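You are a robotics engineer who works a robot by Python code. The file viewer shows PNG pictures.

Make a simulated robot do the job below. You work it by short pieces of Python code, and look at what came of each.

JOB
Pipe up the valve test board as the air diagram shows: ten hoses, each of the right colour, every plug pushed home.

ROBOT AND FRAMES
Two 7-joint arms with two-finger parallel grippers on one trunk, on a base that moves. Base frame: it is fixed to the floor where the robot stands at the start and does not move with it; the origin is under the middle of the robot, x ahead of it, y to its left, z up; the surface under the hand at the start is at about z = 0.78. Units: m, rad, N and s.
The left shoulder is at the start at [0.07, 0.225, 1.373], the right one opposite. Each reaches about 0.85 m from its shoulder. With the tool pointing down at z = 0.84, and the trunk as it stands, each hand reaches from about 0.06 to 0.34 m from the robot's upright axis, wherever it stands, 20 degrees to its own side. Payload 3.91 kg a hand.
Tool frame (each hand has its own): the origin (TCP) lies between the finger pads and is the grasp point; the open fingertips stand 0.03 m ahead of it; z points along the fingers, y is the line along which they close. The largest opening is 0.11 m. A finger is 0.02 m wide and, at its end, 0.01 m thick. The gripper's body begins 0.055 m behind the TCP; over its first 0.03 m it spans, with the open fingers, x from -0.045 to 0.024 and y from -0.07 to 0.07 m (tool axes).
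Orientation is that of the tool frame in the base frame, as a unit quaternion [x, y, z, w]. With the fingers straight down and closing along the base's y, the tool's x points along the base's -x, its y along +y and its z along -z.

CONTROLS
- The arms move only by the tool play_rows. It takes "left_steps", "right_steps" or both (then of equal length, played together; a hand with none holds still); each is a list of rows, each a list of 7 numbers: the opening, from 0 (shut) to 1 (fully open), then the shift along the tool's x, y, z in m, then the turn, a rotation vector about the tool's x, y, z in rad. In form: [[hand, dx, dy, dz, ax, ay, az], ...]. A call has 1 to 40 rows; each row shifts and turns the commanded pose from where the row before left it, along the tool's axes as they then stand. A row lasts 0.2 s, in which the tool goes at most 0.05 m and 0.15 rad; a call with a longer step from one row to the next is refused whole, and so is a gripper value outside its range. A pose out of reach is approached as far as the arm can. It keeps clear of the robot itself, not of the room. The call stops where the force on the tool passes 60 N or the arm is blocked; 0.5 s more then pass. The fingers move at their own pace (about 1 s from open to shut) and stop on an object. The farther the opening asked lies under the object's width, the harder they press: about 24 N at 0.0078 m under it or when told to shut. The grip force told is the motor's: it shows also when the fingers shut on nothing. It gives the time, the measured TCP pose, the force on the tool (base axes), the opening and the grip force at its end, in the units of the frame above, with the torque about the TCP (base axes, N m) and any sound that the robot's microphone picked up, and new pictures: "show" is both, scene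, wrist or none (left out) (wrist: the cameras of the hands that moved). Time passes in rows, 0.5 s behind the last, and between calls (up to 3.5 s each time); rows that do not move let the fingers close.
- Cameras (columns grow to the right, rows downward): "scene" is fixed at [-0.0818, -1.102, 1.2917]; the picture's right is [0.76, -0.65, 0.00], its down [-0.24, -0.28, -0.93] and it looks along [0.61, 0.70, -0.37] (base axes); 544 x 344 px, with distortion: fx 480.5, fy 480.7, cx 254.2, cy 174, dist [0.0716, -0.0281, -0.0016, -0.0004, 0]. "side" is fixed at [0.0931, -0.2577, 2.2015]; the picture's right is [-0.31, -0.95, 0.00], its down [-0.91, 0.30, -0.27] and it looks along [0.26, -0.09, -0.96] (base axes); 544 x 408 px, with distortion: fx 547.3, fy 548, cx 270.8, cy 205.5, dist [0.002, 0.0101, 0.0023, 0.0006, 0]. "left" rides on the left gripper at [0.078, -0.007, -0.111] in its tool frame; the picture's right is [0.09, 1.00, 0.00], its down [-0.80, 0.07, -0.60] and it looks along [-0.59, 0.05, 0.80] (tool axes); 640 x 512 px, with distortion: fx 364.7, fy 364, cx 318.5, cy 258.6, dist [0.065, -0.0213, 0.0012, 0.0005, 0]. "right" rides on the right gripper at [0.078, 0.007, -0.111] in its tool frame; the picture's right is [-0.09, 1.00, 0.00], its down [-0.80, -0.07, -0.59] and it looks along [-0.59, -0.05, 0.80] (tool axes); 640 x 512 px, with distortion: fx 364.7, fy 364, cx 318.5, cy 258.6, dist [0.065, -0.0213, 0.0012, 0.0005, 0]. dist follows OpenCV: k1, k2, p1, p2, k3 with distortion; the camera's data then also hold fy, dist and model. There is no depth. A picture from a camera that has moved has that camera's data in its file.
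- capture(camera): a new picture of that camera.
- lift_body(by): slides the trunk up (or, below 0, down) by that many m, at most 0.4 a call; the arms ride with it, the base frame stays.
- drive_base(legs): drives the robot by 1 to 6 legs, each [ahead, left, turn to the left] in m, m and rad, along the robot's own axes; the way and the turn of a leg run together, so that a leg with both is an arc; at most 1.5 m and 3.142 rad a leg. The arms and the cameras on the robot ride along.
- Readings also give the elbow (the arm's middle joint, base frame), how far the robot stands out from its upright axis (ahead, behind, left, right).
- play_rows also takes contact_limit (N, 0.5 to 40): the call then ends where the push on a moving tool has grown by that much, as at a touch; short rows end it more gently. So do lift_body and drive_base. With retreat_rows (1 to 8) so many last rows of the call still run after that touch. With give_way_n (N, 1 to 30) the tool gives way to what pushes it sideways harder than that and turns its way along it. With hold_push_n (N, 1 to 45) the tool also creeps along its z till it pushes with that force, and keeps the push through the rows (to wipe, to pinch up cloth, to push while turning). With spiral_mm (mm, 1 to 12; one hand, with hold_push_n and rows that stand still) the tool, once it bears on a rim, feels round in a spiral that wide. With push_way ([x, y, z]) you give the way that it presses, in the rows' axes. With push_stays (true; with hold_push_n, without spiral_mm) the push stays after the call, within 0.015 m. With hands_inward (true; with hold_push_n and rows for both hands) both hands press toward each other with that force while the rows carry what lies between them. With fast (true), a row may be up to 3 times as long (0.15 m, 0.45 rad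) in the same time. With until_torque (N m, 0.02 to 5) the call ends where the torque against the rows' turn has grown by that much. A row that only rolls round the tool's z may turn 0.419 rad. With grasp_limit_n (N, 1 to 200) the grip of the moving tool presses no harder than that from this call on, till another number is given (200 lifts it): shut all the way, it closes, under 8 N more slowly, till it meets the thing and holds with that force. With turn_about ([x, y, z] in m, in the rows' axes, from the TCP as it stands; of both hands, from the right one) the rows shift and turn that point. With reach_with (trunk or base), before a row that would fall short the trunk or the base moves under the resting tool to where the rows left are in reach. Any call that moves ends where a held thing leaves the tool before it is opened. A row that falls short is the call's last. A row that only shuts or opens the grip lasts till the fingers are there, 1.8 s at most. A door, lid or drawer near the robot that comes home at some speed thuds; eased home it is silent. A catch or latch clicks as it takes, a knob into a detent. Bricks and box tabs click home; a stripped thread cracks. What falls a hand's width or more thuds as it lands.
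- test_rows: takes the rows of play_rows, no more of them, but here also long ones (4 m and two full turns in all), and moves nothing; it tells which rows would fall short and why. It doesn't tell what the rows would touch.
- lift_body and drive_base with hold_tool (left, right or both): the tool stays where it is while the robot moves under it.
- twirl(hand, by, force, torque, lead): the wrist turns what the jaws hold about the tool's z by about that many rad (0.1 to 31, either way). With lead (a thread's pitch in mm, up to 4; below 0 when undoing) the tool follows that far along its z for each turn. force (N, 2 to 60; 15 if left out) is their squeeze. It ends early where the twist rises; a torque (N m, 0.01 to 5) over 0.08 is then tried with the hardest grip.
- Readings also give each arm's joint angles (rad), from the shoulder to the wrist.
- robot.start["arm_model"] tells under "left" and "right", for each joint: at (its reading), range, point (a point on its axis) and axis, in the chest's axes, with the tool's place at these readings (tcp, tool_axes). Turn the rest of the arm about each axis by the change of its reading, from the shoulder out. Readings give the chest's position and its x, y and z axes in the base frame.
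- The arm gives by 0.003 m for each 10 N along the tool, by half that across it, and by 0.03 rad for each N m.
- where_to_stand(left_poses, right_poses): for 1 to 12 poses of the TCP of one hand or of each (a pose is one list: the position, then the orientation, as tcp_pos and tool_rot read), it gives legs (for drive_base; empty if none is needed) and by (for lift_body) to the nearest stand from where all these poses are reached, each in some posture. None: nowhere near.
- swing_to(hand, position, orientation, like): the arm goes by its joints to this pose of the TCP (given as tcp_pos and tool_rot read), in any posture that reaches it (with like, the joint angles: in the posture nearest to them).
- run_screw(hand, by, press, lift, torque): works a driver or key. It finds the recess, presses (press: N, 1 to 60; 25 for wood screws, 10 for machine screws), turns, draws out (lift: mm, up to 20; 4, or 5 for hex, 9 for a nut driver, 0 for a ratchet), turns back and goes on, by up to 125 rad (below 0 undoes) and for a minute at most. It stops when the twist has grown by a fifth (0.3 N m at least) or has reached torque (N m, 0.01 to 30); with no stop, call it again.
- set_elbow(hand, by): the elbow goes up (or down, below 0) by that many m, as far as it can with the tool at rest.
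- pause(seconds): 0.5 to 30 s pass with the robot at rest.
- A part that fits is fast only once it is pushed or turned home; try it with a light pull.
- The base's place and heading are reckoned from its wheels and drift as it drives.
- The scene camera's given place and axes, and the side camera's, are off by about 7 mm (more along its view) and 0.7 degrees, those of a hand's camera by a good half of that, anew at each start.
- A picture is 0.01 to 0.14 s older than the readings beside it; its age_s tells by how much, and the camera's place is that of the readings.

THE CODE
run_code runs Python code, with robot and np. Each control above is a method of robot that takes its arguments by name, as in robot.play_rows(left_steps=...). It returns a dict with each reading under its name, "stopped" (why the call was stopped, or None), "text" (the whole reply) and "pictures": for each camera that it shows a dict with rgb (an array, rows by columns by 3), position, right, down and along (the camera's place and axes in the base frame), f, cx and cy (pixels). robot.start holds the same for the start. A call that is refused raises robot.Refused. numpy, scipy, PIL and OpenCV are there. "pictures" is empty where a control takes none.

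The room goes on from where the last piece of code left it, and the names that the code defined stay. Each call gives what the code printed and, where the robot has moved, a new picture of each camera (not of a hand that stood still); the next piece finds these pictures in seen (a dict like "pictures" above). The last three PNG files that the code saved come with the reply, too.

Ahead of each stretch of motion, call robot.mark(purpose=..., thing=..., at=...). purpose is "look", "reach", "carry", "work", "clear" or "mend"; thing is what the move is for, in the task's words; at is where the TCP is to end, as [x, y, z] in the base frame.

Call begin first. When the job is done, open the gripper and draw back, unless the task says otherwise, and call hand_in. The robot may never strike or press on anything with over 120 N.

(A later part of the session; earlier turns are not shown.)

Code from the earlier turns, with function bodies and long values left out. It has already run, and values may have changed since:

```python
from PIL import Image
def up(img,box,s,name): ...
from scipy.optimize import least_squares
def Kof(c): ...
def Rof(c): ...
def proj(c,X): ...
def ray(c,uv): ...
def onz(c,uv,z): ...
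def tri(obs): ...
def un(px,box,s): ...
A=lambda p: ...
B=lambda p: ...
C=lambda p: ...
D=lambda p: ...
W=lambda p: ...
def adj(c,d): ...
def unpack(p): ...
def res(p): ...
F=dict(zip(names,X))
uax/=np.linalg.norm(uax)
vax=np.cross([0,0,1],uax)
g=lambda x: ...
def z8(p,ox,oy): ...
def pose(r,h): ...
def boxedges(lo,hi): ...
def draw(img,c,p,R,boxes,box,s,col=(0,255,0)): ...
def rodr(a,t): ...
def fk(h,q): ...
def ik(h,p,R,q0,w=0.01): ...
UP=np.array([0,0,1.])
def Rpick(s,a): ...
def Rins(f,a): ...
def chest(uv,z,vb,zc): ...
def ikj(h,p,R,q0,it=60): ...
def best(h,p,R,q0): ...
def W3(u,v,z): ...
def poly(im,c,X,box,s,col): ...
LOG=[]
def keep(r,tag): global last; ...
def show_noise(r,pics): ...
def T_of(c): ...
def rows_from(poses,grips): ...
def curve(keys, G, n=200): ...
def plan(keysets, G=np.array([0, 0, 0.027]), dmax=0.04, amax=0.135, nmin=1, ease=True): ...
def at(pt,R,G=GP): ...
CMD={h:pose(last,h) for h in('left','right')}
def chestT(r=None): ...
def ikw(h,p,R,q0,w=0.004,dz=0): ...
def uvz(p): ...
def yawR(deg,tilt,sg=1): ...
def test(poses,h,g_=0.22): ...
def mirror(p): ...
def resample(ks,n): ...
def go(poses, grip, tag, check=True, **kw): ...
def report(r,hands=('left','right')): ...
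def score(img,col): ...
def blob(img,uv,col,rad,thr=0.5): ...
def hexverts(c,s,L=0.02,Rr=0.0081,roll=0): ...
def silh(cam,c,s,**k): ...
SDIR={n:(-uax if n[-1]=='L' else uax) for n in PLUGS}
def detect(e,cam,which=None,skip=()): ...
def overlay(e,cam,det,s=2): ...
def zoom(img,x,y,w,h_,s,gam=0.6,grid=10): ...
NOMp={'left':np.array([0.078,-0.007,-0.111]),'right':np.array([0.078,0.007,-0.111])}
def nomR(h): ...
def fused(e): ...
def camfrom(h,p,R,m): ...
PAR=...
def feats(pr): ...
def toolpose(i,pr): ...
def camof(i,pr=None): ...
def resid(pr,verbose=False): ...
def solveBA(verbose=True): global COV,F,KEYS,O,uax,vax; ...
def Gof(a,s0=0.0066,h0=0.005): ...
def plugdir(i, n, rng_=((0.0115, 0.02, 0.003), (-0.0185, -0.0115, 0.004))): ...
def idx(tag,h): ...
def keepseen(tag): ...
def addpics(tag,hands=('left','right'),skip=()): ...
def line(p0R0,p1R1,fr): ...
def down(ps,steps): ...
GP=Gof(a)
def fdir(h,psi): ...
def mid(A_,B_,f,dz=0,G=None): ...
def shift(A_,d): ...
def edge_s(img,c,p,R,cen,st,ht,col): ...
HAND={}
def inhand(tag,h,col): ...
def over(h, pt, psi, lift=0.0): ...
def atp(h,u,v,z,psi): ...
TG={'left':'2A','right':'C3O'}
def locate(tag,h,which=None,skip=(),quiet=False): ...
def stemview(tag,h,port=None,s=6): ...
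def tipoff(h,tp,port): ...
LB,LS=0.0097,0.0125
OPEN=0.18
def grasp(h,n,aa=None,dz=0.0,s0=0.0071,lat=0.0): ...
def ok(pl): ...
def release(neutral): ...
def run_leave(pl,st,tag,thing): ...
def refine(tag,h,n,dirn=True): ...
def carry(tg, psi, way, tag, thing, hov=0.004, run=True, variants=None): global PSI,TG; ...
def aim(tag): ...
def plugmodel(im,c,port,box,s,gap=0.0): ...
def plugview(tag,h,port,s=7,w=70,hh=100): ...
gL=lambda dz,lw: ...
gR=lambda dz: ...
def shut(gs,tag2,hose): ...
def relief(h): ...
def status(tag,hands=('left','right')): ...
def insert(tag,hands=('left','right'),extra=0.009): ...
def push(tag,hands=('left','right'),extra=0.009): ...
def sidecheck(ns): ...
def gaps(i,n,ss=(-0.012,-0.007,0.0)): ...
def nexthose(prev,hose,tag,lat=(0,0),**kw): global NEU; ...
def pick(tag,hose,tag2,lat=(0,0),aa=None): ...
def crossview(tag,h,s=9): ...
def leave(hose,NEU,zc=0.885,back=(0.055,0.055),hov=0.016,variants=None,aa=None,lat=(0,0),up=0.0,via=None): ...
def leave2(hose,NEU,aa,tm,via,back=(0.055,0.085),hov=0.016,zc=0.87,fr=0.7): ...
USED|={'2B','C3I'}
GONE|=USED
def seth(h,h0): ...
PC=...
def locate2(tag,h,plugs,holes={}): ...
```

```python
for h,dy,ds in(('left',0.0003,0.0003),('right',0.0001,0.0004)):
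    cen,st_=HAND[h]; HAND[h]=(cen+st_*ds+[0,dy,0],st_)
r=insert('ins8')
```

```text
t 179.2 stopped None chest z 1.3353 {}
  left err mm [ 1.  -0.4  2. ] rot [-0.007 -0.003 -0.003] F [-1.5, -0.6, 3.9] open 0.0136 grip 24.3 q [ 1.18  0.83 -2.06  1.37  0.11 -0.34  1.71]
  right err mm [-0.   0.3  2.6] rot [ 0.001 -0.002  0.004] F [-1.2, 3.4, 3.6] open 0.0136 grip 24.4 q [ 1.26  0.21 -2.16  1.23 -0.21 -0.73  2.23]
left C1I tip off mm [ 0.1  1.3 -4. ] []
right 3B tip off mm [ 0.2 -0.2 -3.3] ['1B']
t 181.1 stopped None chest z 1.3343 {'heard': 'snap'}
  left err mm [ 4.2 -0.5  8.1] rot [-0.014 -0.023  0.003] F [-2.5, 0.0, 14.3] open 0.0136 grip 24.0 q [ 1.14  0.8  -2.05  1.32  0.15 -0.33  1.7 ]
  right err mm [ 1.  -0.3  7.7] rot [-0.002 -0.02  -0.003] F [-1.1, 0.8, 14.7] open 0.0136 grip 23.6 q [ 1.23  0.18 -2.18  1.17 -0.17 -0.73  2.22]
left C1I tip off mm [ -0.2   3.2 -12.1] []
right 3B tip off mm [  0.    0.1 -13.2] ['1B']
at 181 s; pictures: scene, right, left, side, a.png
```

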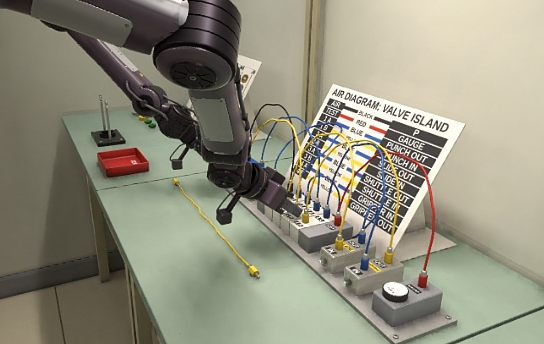

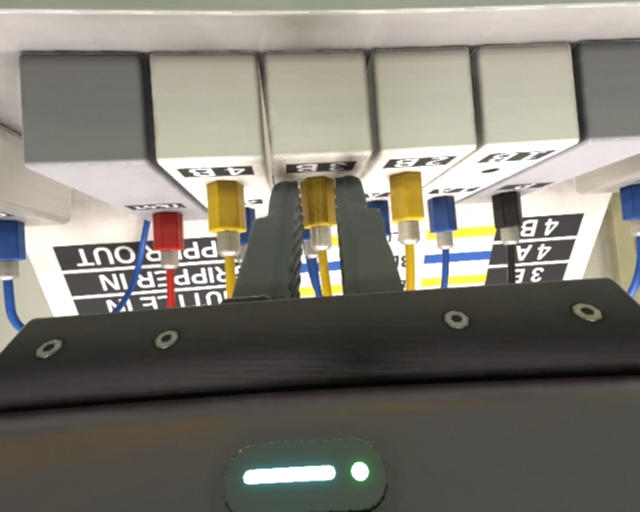

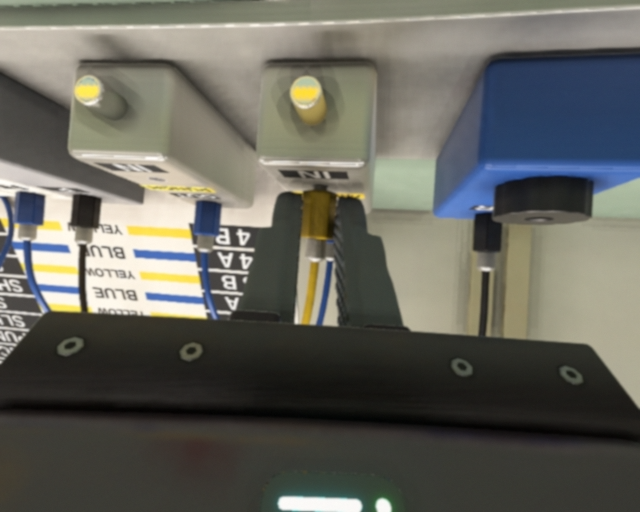

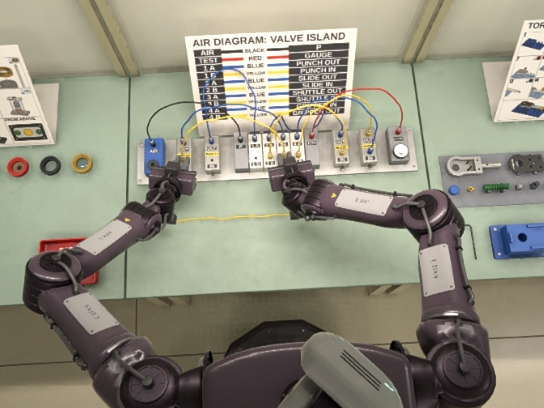

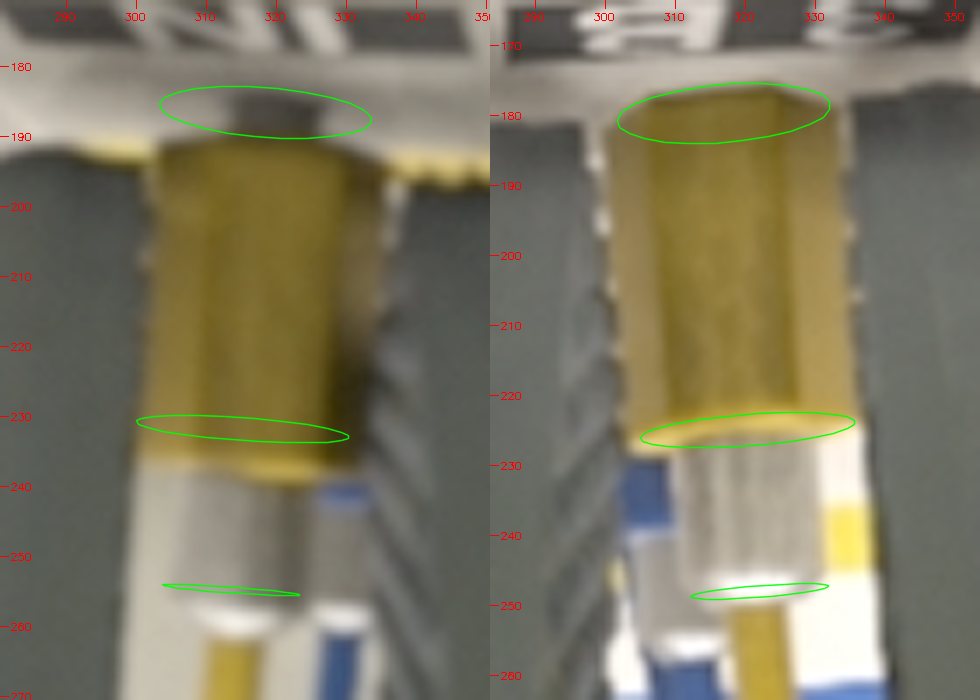

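```python
robot.mark(purpose='mend',thing='yellow plug in SHUTTLE IN',at=[float(x) for x in CMD['left'][0]+UP*0.006])
f_=fdir('left',12); c0=CMD['left']; nr=toolpose(idx('ins8','right'),PAR)
ps={'left':[c0,shift(c0,-f_*0.0015+UP*0.003),shift(c0,-f_*0.0022+UP*0.002),shift(c0,-f_*0.0024),shift(c0,-f_*0.0025-UP*0.002),shift(c0,-f_*0.0025-UP*0.003),shift(c0,-f_*0.0025-UP*0.003)],
    'right':line(CMD['right'],(nr[0],CMD['right'][1]),[0,0.5,1,1,1,1,1])}
r=go(ps,0.0,'ins8b'); status('ins8b')
locate2('ins8b','left',['AIR','C2O','P','1A'])
Image.fromarray(np.hstack([plugview('ins8b',h,TG[h]) for h in CMD])).save('a.png')
```

```text
t 182.4 stopped None chest z 1.3338 {'heard': 'snap'}
  left err mm [ 5.8 -2.  10.4] rot [-0.019 -0.024 -0.002] F [-0.2, -2.0, 15.6] open 0.0136 grip 23.8 q [ 1.16  0.8  -2.08  1.33  0.18 -0.34  1.71]
  right err mm [0.4 0.2 0.1] rot [ 0.002 -0.004  0.005] F [1.6, 4.9, 1.4] open 0.0136 grip 23.8 q [ 1.25  0.19 -2.19  1.19 -0.19 -0.72  2.24]
left C1I tip off mm [  1.    2.8 -12.9] []
right 3B tip off mm [  0.6  -0.9 -13.1] ['1B']
left {'C2O': [-0.2, 1.2]} [ 0.3  0.4 -0.9  0.5  0.2  0.4]
  tip off [  0.4   3.  -13.8]
at 182 s; pictures: scene, side, a.png
```

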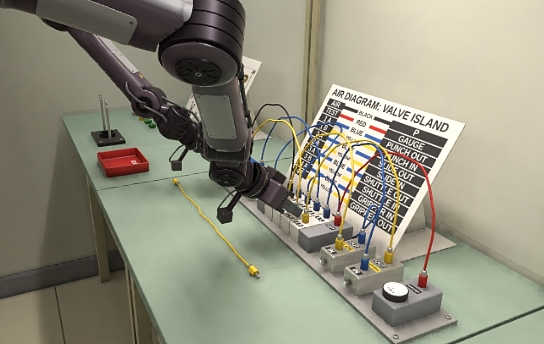

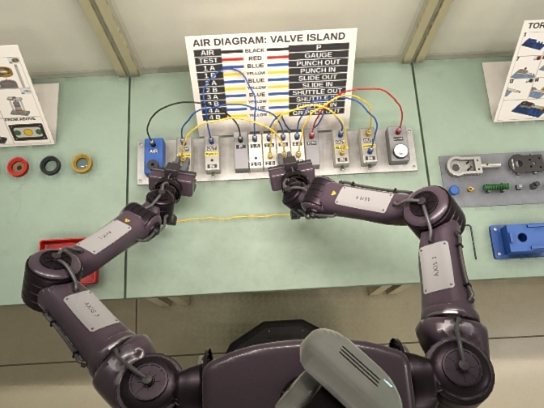

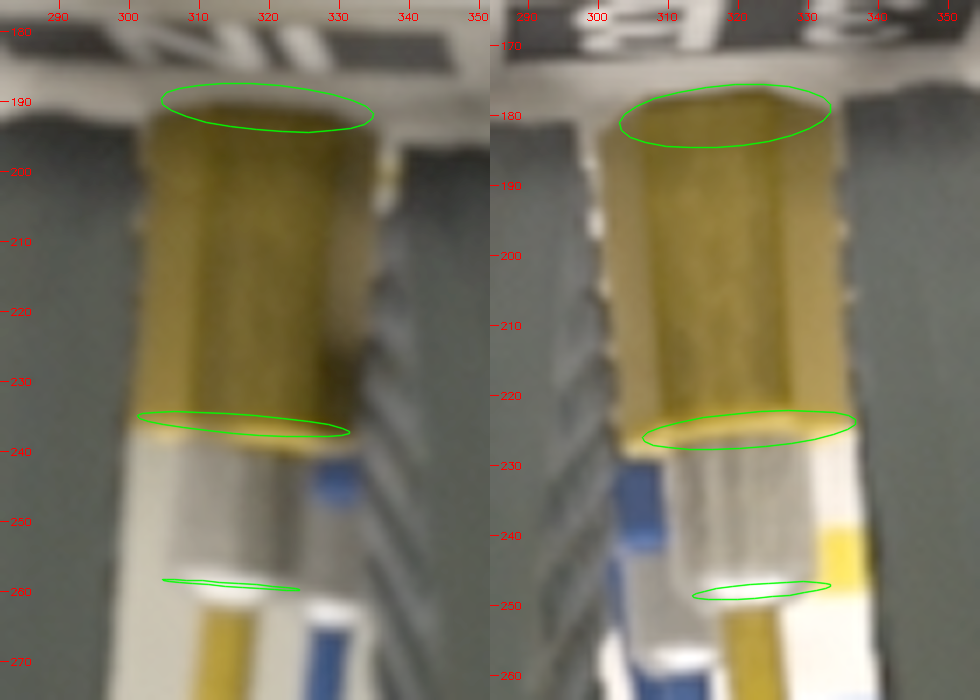

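```python
USED|={'3B','C1I'}; GONE|=USED
NEU={h:toolpose(idx('ins8b',h),PAR) for h in CMD}
F0={n:F[n].copy() for n in('H4L','H4R')}
for ad in(40,37):
  for dz in(0.0,0.04,0.08):
    for n in F0: F[n]=F0[n]+UP*dz
    print('--',ad,dz); res_=leave('H4',NEU,zc=0.88+dz,aa=np.radians(ad),variants=[(0.65,0.5,0.0,5)])
for n in F0: F[n]=F0[n]
```

```text
-- 40 0.0
ok (0.65, 0.5, 0.0, 5) 18
-- 40 0.04
ok (0.65, 0.5, 0.0, 5) 18
-- 40 0.08
(0.65, 0.5, 0.0, 5) 18 right hand would fall short: row 19 (row 19: the arm would meet the robot's body; short by 0.008 m and 0.0 rad; another posture of the arm reaches the last pose; with reach_with the robot looks for a place from which the rows are in reach)
-- 37 0.0
ok (0.65, 0.5, 0.0, 5) 18
-- 37 0.04
ok (0.65, 0.5, 0.0, 5) 18
-- 37 0.08
ok (0.65, 0.5, 0.0, 5) 18
at 182 s; pictures: scene, side
```

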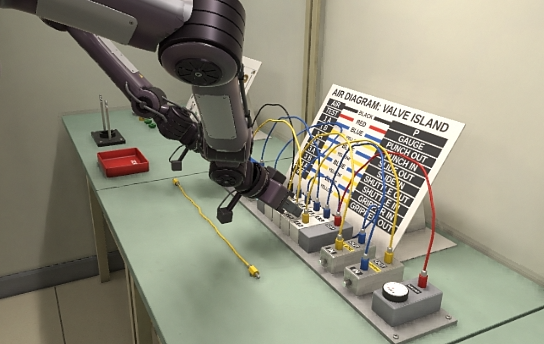

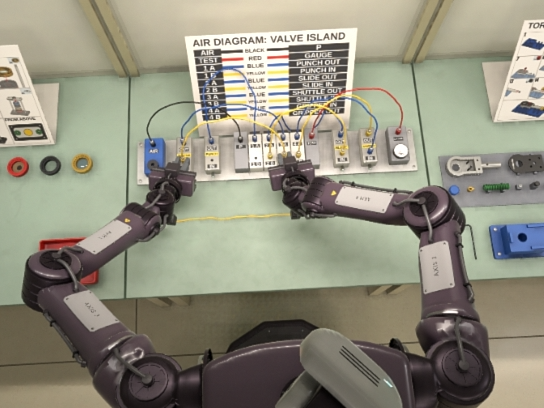

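```python
a=np.radians(38.5)
NEU['right']=shift(NEU['right'],[0.0005,0.0016,0.0003]); NEU['left']=shift(NEU['left'],[-0.001,0,0])
pl,st=leave('H4',NEU,zc=0.88)
r=run_leave(pl,st,'hov4','yellow hose, both plugs')
for h,e_ in(('left','L'),('right','R')): CMD[h],d=refine('hov4',h,'H4'+e_)
```

```text
ok (0.65, 0.5, 0.0, 5) 18
t 188.2 stopped stopped in row 15 (right hand): the arm was blocked (arm near the robot's body); the commanded pose is now the measured one chest z 1.3337 {}
  left err mm [16.5 -8.9 74.3] rot [-0.549 -0.193  0.338] F [-0.4, 0.0, -0.2] open 0.0195 grip 0.0 q [ 1.56  0.84 -2.15  1.53 -1.   -0.26  1.14]
  right err mm [16.4 -0.8 75.4] rot [ 0.357 -0.457 -0.357] F [-0.2, 0.1, 0.7] open 0.0196 grip 0.1 q [ 0.3   0.12 -0.56  1.53 -0.22 -1.71 -0.38]
left H4L moved mm [1.9 0.5 0. ] area 1.16 edge corr 0.2 len 0.0206 dir 0.2 cmd-pose [-15.6   8.9 -75. ] others []
right H4R moved mm [1. 2. 0.] area 1.18 edge corr 0.0 len 0.0208 dir -0.5 cmd-pose [-15.6   0.5 -75.2] others []
at 188 s; pictures: scene, right, left, side
```

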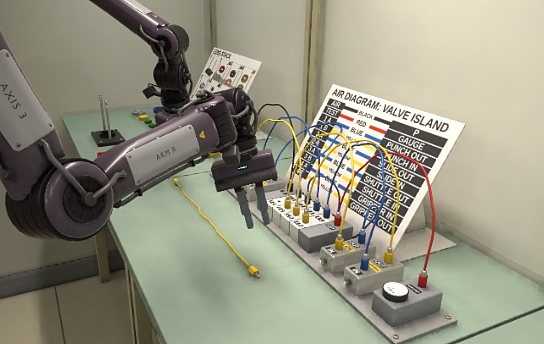

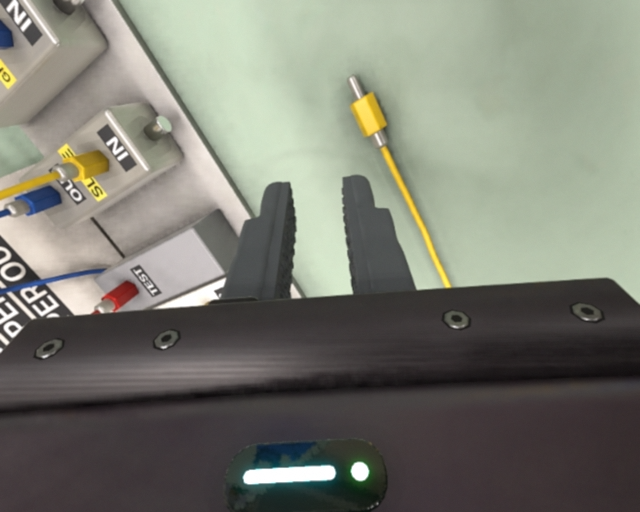

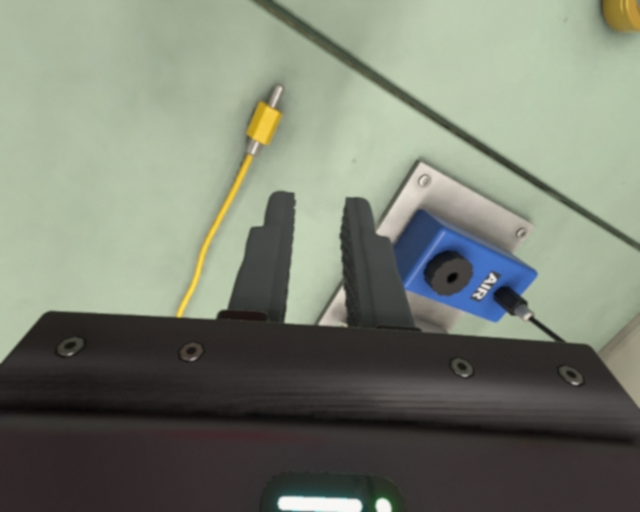

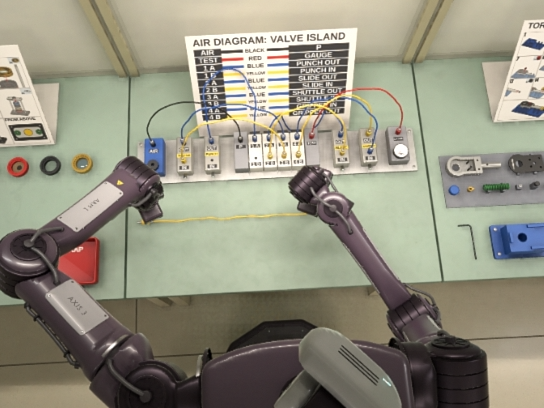

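```python
print(np.degrees(np.arccos(-CMD['right'][1][2,2])),CMD['right'][1][:,2]@uax,CMD['right'][1][:,2]@vax)
best_=None
for ad in(38.5,37):
  aa=np.radians(ad)
  for tm,zm in((10,0.05),(18,0.045),(0,0.05),(25,0.04)):
    K={h:[CMD[h],grasp(h,'H4'+e_,np.radians(tm if h=='right' else 25),zm),grasp(h,'H4'+e_,aa,0.016)] for h,e_ in(('left','L'),('right','R'))}
    pl=plan(K,GP,dmax=0.025,amax=0.11); good,t=ok({h:pl[h]+[grasp(h,'H4'+e_,aa)] for h,e_ in(('left','L'),('right','R'))})
    q=np.array(last['right_joint angles']); o=[]
    for p,R in pl['right']:
        q,e,mg=ikw('right',p,R,q); o.append(q[4:].round(2))
    print(ad,tm,len(pl['left']),t[:250]); print(np.array(o).T)
```

```text
16.408662718480958 0.23318090214074863 0.15945308654929674
38.5 10 11 every row is in reach
[[ 0.2   0.21  0.21  0.2   0.17  0.12  0.1   0.08  0.05  0.02  0.  ]
 [-1.7  -1.7  -1.7  -1.69 -1.7  -1.7  -1.72 -1.74 -1.77 -1.78 -1.79]
 [-0.7  -0.79 -0.93 -1.06 -1.17 -1.25 -1.12 -1.02 -0.92 -0.84 -0.8 ]]
38.5 18 10 every row is in reach
[[ 0.2   0.2   0.19  0.17  0.15  0.12  0.09  0.06  0.03  0.  ]
 [-1.7  -1.71 -1.72 -1.73 -1.73 -1.74 -1.75 -1.77 -1.78 -1.79]
 [-0.7  -0.76 -0.87 -0.96 -1.04 -1.12 -1.02 -0.92 -0.84 -0.8 ]]
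38.5 0 12 every row is in reach
[[ 0.2   0.22  0.22  0.18  0.12  0.05  0.05  0.06  0.06  0.04  0.02  0.  ]
 [-1.7  -1.68 -1.66 -1.64 -1.64 -1.65 -1.67 -1.69 -1.72 -1.75 -1.78 -1.79]
 [-0.7  -0.81 -1.   -1.16 -1.3  -1.35 -1.22 -1.11 -1.01 -0.91 -0.84 -0.8 ]]
38.5 25 9 every row is in reach
[[ 0.2   0.19  0.17  0.15  0.13  0.1   0.07  0.03  0.  ]
 [-1.7  -1.72 -1.74 -1.75 -1.77 -1.77 -1.78 -1.79 -1.79]
 [-0.7  -0.75 -0.82 -0.89 -0.95 -1.01 -0.93 -0.85 -0.8 ]]
37 10 11 every row is in reach
[[ 0.2   0.21  0.21  0.2   0.17  0.13  0.1   0.08  0.06  0.03  0.01]
 [-1.7  -1.7  -1.7  -1.69 -1.7  -1.7  -1.72 -1.74 -1.76 -1.77 -1.78]
 [-0.7  -0.78 -0.92 -1.05 -1.16 -1.25 -1.14 -1.03 -0.93 -0.86 -0.82]]
37 18 9 every row is in reach
[[ 0.2   0.2   0.19  0.17  0.14  0.1   0.07  0.03  0.01]
 [-1.7  -1.71 -1.72 -1.73 -1.74 -1.74 -1.76 -1.78 -1.78]
 [-0.7  -0.77 -0.89 -0.99 -1.07 -1.07 -0.96 -0.86 -0.82]]
37 0 12 every row is in reach
[[ 0.2   0.22  0.22  0.19  0.13  0.06  0.05  0.06  0.06  0.04  0.02  0.01]
 [-1.7  -1.68 -1.66 -1.64 -1.64 -1.65 -1.66 -1.69 -1.71 -1.75 -1.77 -1.78]
 [-0.7  -0.81 -1.   -1.16 -1.29 -1.37 -1.23 -1.12 -1.02 -0.93 -0.85 -0.82]]
37 25 8 every row is in reach
[[ 0.2   0.19  0.17  0.14  0.11  0.08  0.04  0.01]
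 [-1.7  -1.72 -1.74 -1.76 -1.77 -1.78 -1.78 -1.78]
 [-0.7  -0.75 -0.84 -0.91 -0.98 -0.97 -0.87 -0.82]]
at 188 s; pictures: scene, side
```

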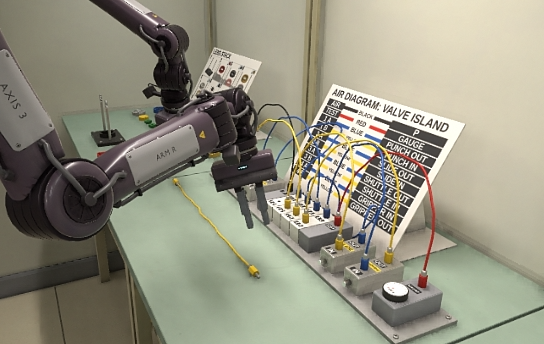

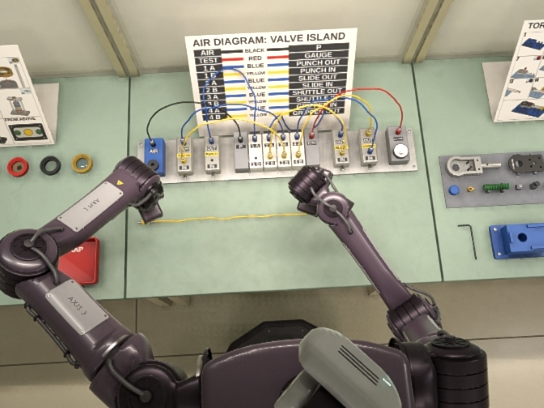

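```python
a=np.radians(38)
K={h:[CMD[h],grasp(h,'H4'+e_,np.radians(12 if h=='right' else 25),0.045),grasp(h,'H4'+e_,a,0.015)] for h,e_ in(('left','L'),('right','R'))}
pl=plan(K,GP,dmax=0.025,amax=0.11)
robot.mark(purpose='reach',thing='yellow hose, both plugs',at=[float(x) for x in pl['left'][-1][0]])
r=go(pl,OPEN,'hov4b')
for h,e_ in(('left','L'),('right','R')): CMD[h],d=refine('hov4b',h,'H4'+e_)
```

```text
t 190.5 stopped None chest z 1.3372 {}
  left err mm [ 1.7 -1.   0.3] rot [ 0.002 -0.001 -0.001] F [0.0, -0.6, 0.5] open 0.0195 grip 0.0 q [ 1.3   0.34 -2.27  1.03 -1.26 -0.3   0.9 ]
  right err mm [ 0.8  0.7 -0.9] rot [0.004 0.001 0.001] F [0.3, 0.6, -0.1] open 0.0196 grip 0.1 q [ 0.55  0.01 -0.89  0.95 -0.32 -1.78 -0.54]
left H4L moved mm [-0.5 -0.   0. ] area 1.12 edge corr -0.24 len 0.0209 dir -0.3 cmd-pose [-1.1  0.4 -0.4] others []
right H4R moved mm [-1.  -0.3  0. ] area 1.11 edge corr -0.38 len 0.0211 dir -0.5 cmd-pose [-0.7 -0.6  1.6] others []
at 190 s; pictures: scene, right, left, side
```

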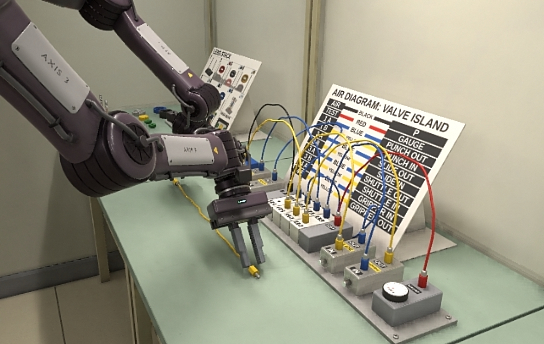

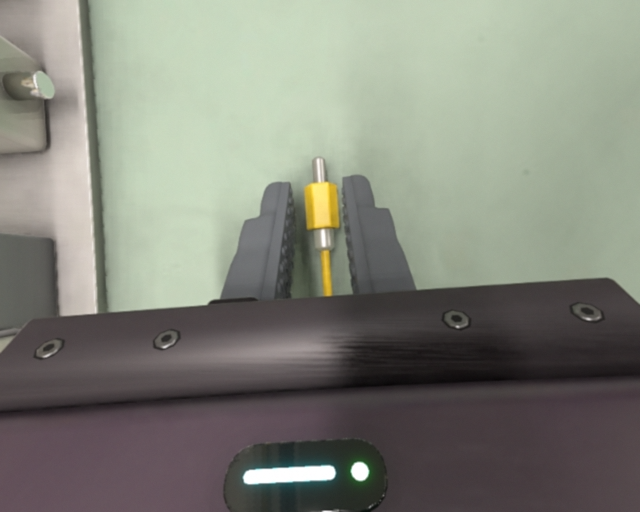

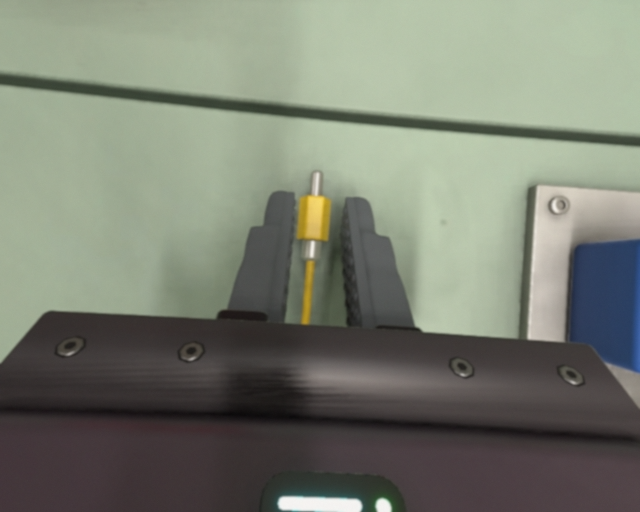

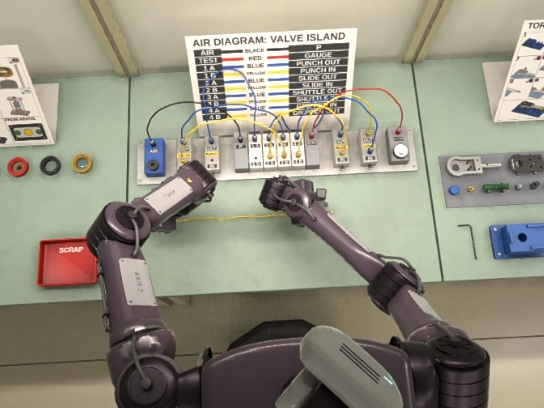

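```python
r=pick('hov4b','H4','grip4')
```

```text
t 192.8 stopped None chest z 1.334 {}
  left err mm [ 0.3 -0.6 -0.5] rot [ 0.002 -0.001 -0.001] F [-0.1, -0.2, 4.5] open 0.0137 grip 24.0 q [ 1.24  0.33 -2.24  0.97 -1.25 -0.33  0.87]
  right err mm [-0.6 -0.3 -0.6] rot [ 0.006  0.002 -0.   ] F [-0.2, -0.9, -0.3] open 0.0136 grip 24.5 q [ 0.55 -0.   -0.91  0.9  -0.31 -1.74 -0.53]
left centre [-0.0002  0.      0.029 ] len 0.0209 tilt 38.17 front margin mm 1.65 lower corner under axis mm 6.16
right centre [-0.0006  0.      0.0292] len 0.0209 tilt 37.74 front margin mm 1.43 lower corner under axis mm 5.72
at 193 s; pictures: scene, right, left, side, a.png
```

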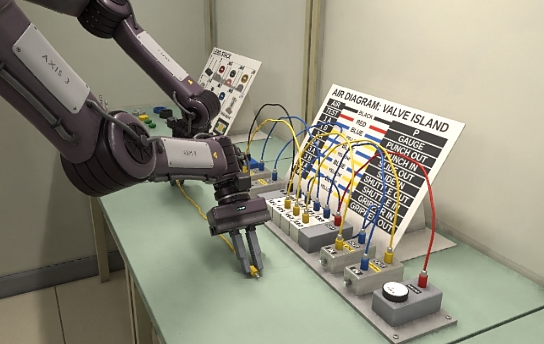

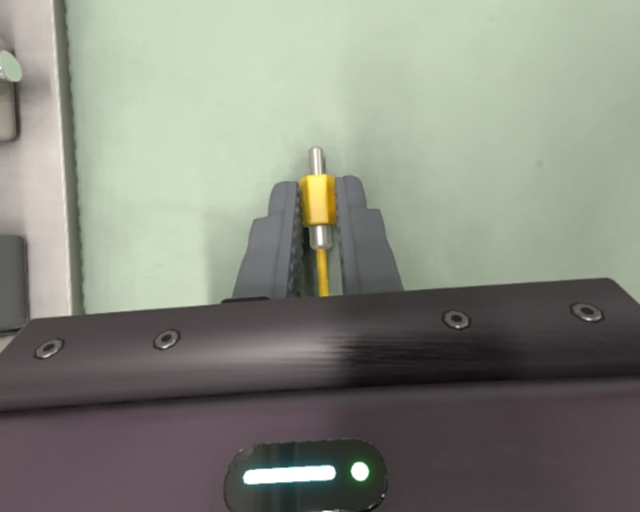

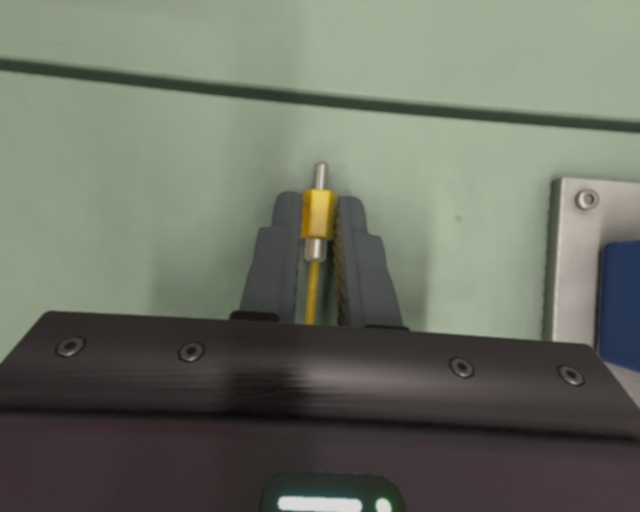

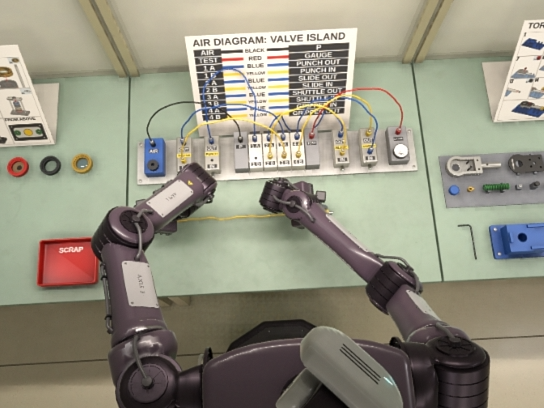

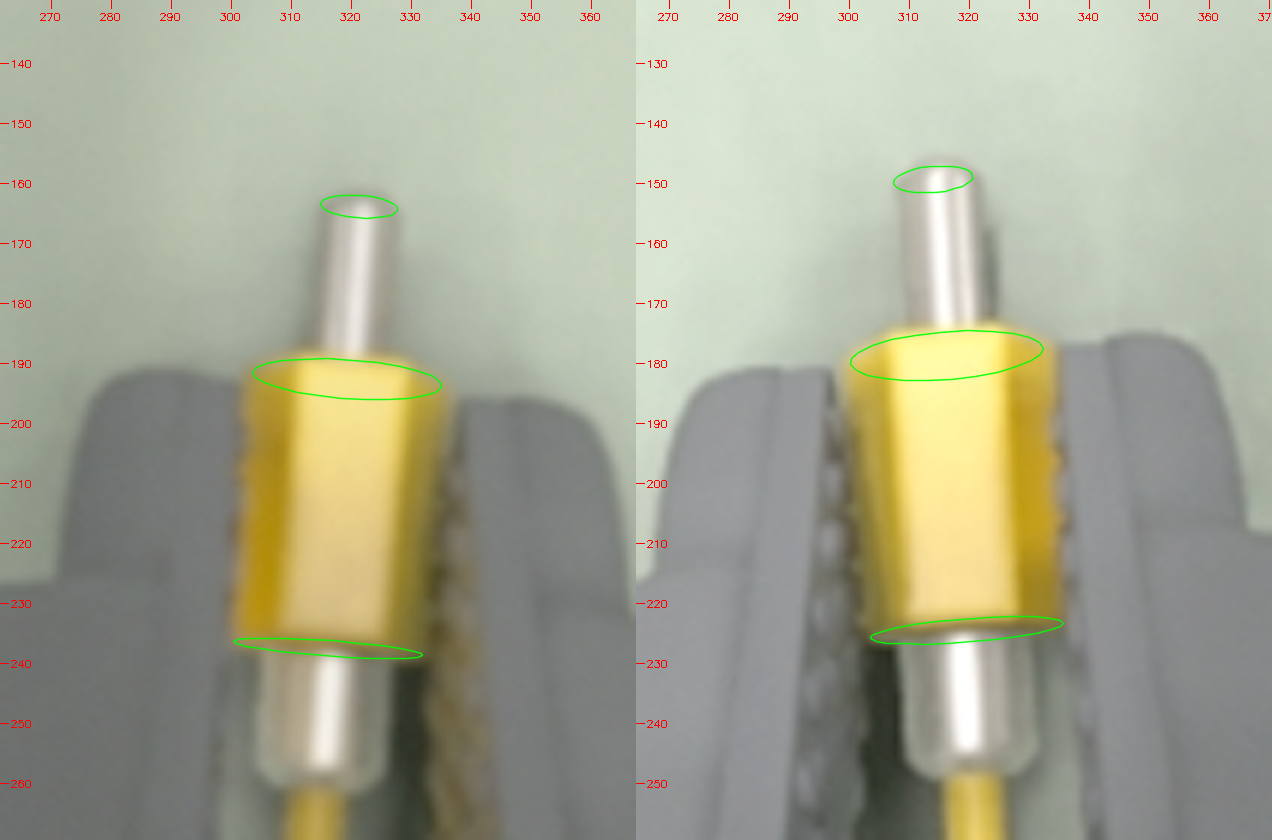

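```python
seth('left',0.0058)
TG={'left':'C2I','right':'1B'}; PSI={'left':24,'right':24}
def lean(h,T,deg):
    p,R=T; cen=HAND[h][0]; R2=rodr(-uax,np.radians(deg))@R; return (p+R@cen-R2@cen,R2)
K={}
for h,e_,sg,us in(('left','L',1,(-0.34,-0.275,-0.2,-0.176)),('right','R',-1,(0.095,0.035,-0.03,-0.057))):
    s=SDIR['H4'+e_]; pt=CMD[h][0]+CMD[h][1]@GP
    K[h]=[CMD[h],at(pt+UP*0.018+sg*0.003*uax,Rpick(s,a-np.radians(6)),GP),at(W3(us[0],-0.195,0.85),Rpick(s,np.radians(-3)),GP),
          atp(h,us[1],-0.165,0.905,PSI[h]),lean(h,atp(h,us[2],-0.10,0.90,PSI[h]),8),atp(h,us[3],-0.06,0.885,PSI[h]),over(h,F[TG[h]],PSI[h],LS+0.016),over(h,F[TG[h]],PSI[h],LS+0.006)]
print('hose leaves toward v:',(K['left'][4][1]@-HAND['left'][1])@vax)
pl=plan(K,GP,dmax=0.028); print(len(pl['left']),ok(pl))
q=np.array(last['right_joint angles']); o=[]
for p,R in pl['right']:
    q,e,mg=ikw('right',p,R,q); o.append(q[4:].round(2))
print(np.array(o).T)
```

```text
hose leaves toward v: 0.1391731009600655
24 (False, "right hand would fall short: row 8, 9, 10, 11, 12, 13, 14, 15, 16 (row 8: the arm would meet the robot's body; short by 0.008 m and 0.14 rad; another posture of the arm reaches the last pose; with reach_with the robot looks for a place from which the rows are in reach)")
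[[-0.09  0.01  0.08  0.11  0.14  0.18  0.21  0.2  -0.59 -0.9  -0.88 -0.81 -0.71 -0.57 -0.37 -0.13  0.05 -0.04 -0.14 -0.25 -0.18 -0.03  0.    0.02]
 [-1.74 -1.76 -1.75 -1.73 -1.71 -1.69 -1.66 -1.62 -1.56 -1.47 -0.45 -0.54 -0.64 -0.71 -0.74 -0.74 -0.73 -0.77 -0.79 -0.79 -0.74 -0.66 -0.59 -0.56]
 [-0.72 -0.84 -0.97 -1.1  -1.24 -1.39 -1.49 -1.43 -0.75 -0.39  1.12  1.09  1.02  0.9   0.82  0.76  0.71  0.79  0.9   1.03  1.01  0.94  0.93  0.93]]
at 193 s; pictures: scene, side
```

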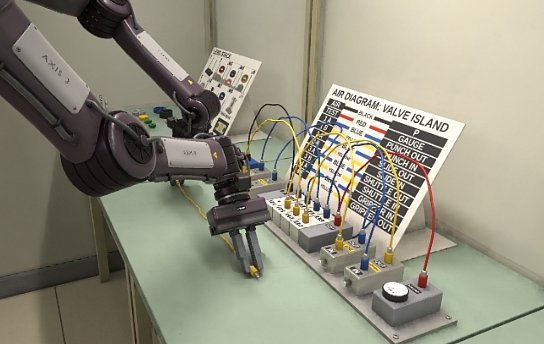

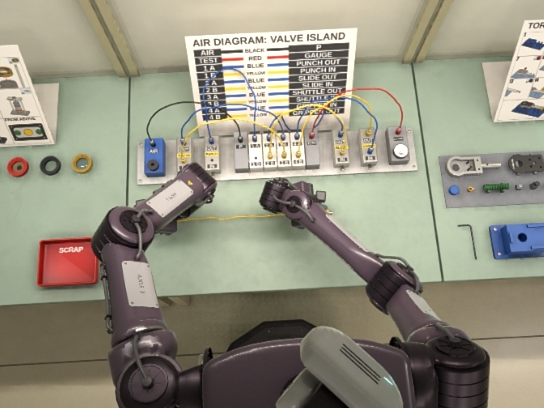

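```python
def mk(tilt,pitch,z,v2=-0.19):
    K={}
    for h,e_,sg,us in(('left','L',1,(-0.335,-0.275,-0.2,-0.176)),('right','R',-1,(0.095,0.035,-0.03,-0.057))):
        s=SDIR['H4'+e_]; pt=CMD[h][0]+CMD[h][1]@GP; Q=lambda d:rodr(uax,np.radians(d))
        K[h]=[CMD[h],at(pt+UP*0.018+sg*0.003*uax,Q(pitch*0.15)@Rpick(s,a-np.radians(5)),GP),at(W3(us[0],v2,z),Q(pitch)@Rpick(s,np.radians(tilt)),GP),
              atp(h,us[1],-0.165,0.905,PSI[h]),lean(h,atp(h,us[2],-0.10,0.90,PSI[h]),8),atp(h,us[3],-0.06,0.885,PSI[h]),over(h,F[TG[h]],PSI[h],LS+0.016),over(h,F[TG[h]],PSI[h],LS+0.006)]
    return plan(K,GP,dmax=0.028)
print((rodr(uax,0.3)@-UP)@vax)
for prm in((5,20,0.85),(0,30,0.85),(10,30,0.85),(-20,15,0.85),(-10,30,0.86)):
    pl=mk(*prm); g_,t=ok(pl); print(prm,len(pl['left']),t[:200])
    q=np.array(last['right_joint angles']); o=[]
    for p,R in pl['right'][:13]:
        q,e,mg=ikw('right',p,R,q); o.append(q[4:].round(2))
    print(np.array(o).T)
```

```text
0.2955202066613395
(5, 20, 0.85) 24 every row is in reach
[[-0.09  0.01  0.04  0.03 -0.19 -0.6  -0.68 -0.73 -0.77 -0.8  -0.78 -0.65 -0.5 ]
 [-1.74 -1.75 -1.72 -1.66 -1.57 -1.45 -1.36 -1.3  -1.22 -1.11 -0.9  -0.89 -0.86]
 [-0.72 -0.8  -0.83 -0.84 -0.7  -0.36 -0.23 -0.1   0.07  0.32  0.78  0.76  0.74]]
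(0, 30, 0.85) 25 every row is in reach
[[-0.09 -0.    0.02 -0.01 -0.44 -0.61 -0.66 -0.58 -0.57 -0.54 -0.5  -0.44 -0.37]
 [-1.74 -1.75 -1.71 -1.64 -1.54 -1.41 -1.24 -1.09 -1.05 -1.   -0.96 -0.92 -0.89]
 [-0.72 -0.77 -0.78 -0.75 -0.39 -0.19 -0.01  0.11  0.21  0.31  0.39  0.45  0.5 ]]
(10, 30, 0.85) 24 every row is in reach
[[-0.09 -0.    0.02 -0.02 -0.4  -0.58 -0.61 -0.62 -0.63 -0.61 -0.55 -0.46 -0.35]
 [-1.74 -1.75 -1.71 -1.65 -1.55 -1.43 -1.31 -1.25 -1.19 -1.12 -1.05 -1.   -0.95]
 [-0.72 -0.77 -0.76 -0.68 -0.32 -0.04  0.14  0.25  0.38  0.5   0.6   0.63  0.63]]
(-20, 15, 0.85) 25 right hand would fall short: row 8 (row 8: the arm would meet the robot's body; short by 0.002 m and 0.07 rad; another posture of the arm reaches the last pose; with reach_with the robot looks for a p
[[-0.09  0.02  0.05  0.04 -0.11 -0.59 -0.79 -0.98 -0.84 -0.79 -0.73 -0.67 -0.6 ]
 [-1.74 -1.76 -1.72 -1.67 -1.6  -1.52 -1.43 -1.33 -0.35 -0.39 -0.43 -0.48 -0.54]
 [-0.72 -0.81 -0.9  -0.97 -0.95 -0.68 -0.63 -0.59  0.48  0.54  0.58  0.62  0.65]]
(-10, 30, 0.86) 25 every row is in reach
[[-0.09  0.    0.03 -0.   -0.42 -0.63 -0.71 -0.71 -0.59 -0.55 -0.51 -0.45 -0.38]
 [-1.74 -1.75 -1.71 -1.64 -1.54 -1.41 -1.24 -0.99 -0.87 -0.84 -0.81 -0.79 -0.78]
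 [-0.72 -0.77 -0.8  -0.8  -0.5  -0.32 -0.19  0.07  0.08  0.18  0.27  0.35  0.42]]
at 193 s; pictures: scene, side
```

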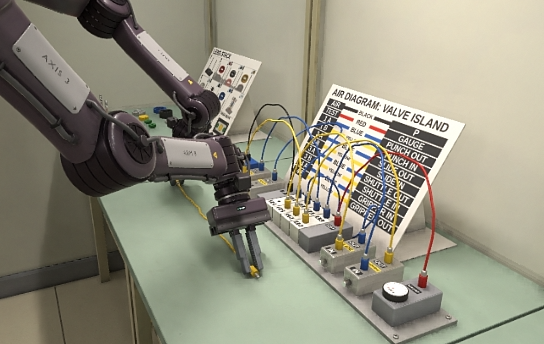

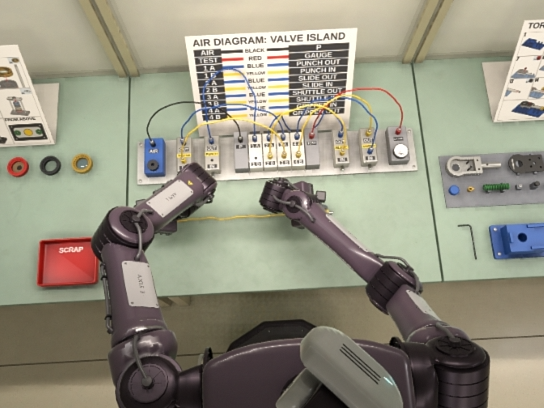

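```python
pl=mk(0,30,0.85)
robot.mark(purpose='carry',thing='yellow hose to PUNCH IN and 1B',at=[float(x) for x in pl['left'][-1][0]])
r=go(pl,0.0,'over4'); aim('over4')
CMD['left']=locate2('over4','left',['C1I','C1O','1A','P','2B','3B','4B'])
CMD['right']=locate2('over4','right',['2B','3B','2A','3A','C2O','C1O'])
Image.fromarray(np.hstack([stemview('over4',h,TG[h]) for h in('left','right')])).save('a.png')
Image.fromarray(np.hstack([crossview('over4','left'),crossview('over4','right')])).save('b.png')
```

```text
t 198.2 stopped None chest z 1.3356 {}
  left err mm [-0.4 -0.6 -1.5] rot [-0.003  0.002 -0.005] F [-0.1, -0.8, -0.4] open 0.0137 grip 23.4 q [ 1.1   0.78 -1.92  1.38  0.1  -0.25  1.5 ]
  right err mm [ 0.8 -1.6  0.1] rot [-0.002 -0.    -0.004] F [-0.2, 0.0, -1.0] open 0.0136 grip 23.9 q [ 0.29 -0.1  -0.54  1.14  0.08 -0.53  0.09]
left seen {'1B': (0.0, 0.0)} d [-0.2 -0.  -0.4  0.4  0.  -0.2]
left C2I tip off mm [ 0.4 -1.7  4.4] axis [-0.002 -0.002 -1.   ]
right seen {'1B': (-0.1, -0.0), 'C2I': (0.1, 0.1)} d [ 0.8  1.6 -0.3 -0.9  0.1 -0.6]
right 1B tip off mm [0.2 1.3 6.2] axis [ 0.    -0.004 -1.   ]
left {'1B': [1.1, -0.1], 'C1I': [-0.2, -0.0], '2B': [-1.6, 0.2], '3B': [0.1, 2.6]} [-0.6  2.  -0.1  0.7  0.2 -0.3]
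  tip off [-1.5 -2.6  4.7]
right {'1B': [0.1, 0.1], 'C2I': [0.3, 0.1], '2B': [-1.3, -1.1], '3B': [0.1, -0.8], 'C2O': [-0.4, -0.1]} [ 0.9  1.7 -0.3 -1.4  0.1  0.1]
  tip off [0.  1.4 6.3]
at 199 s; pictures: scene, right, left, side, a.png, b.png
```

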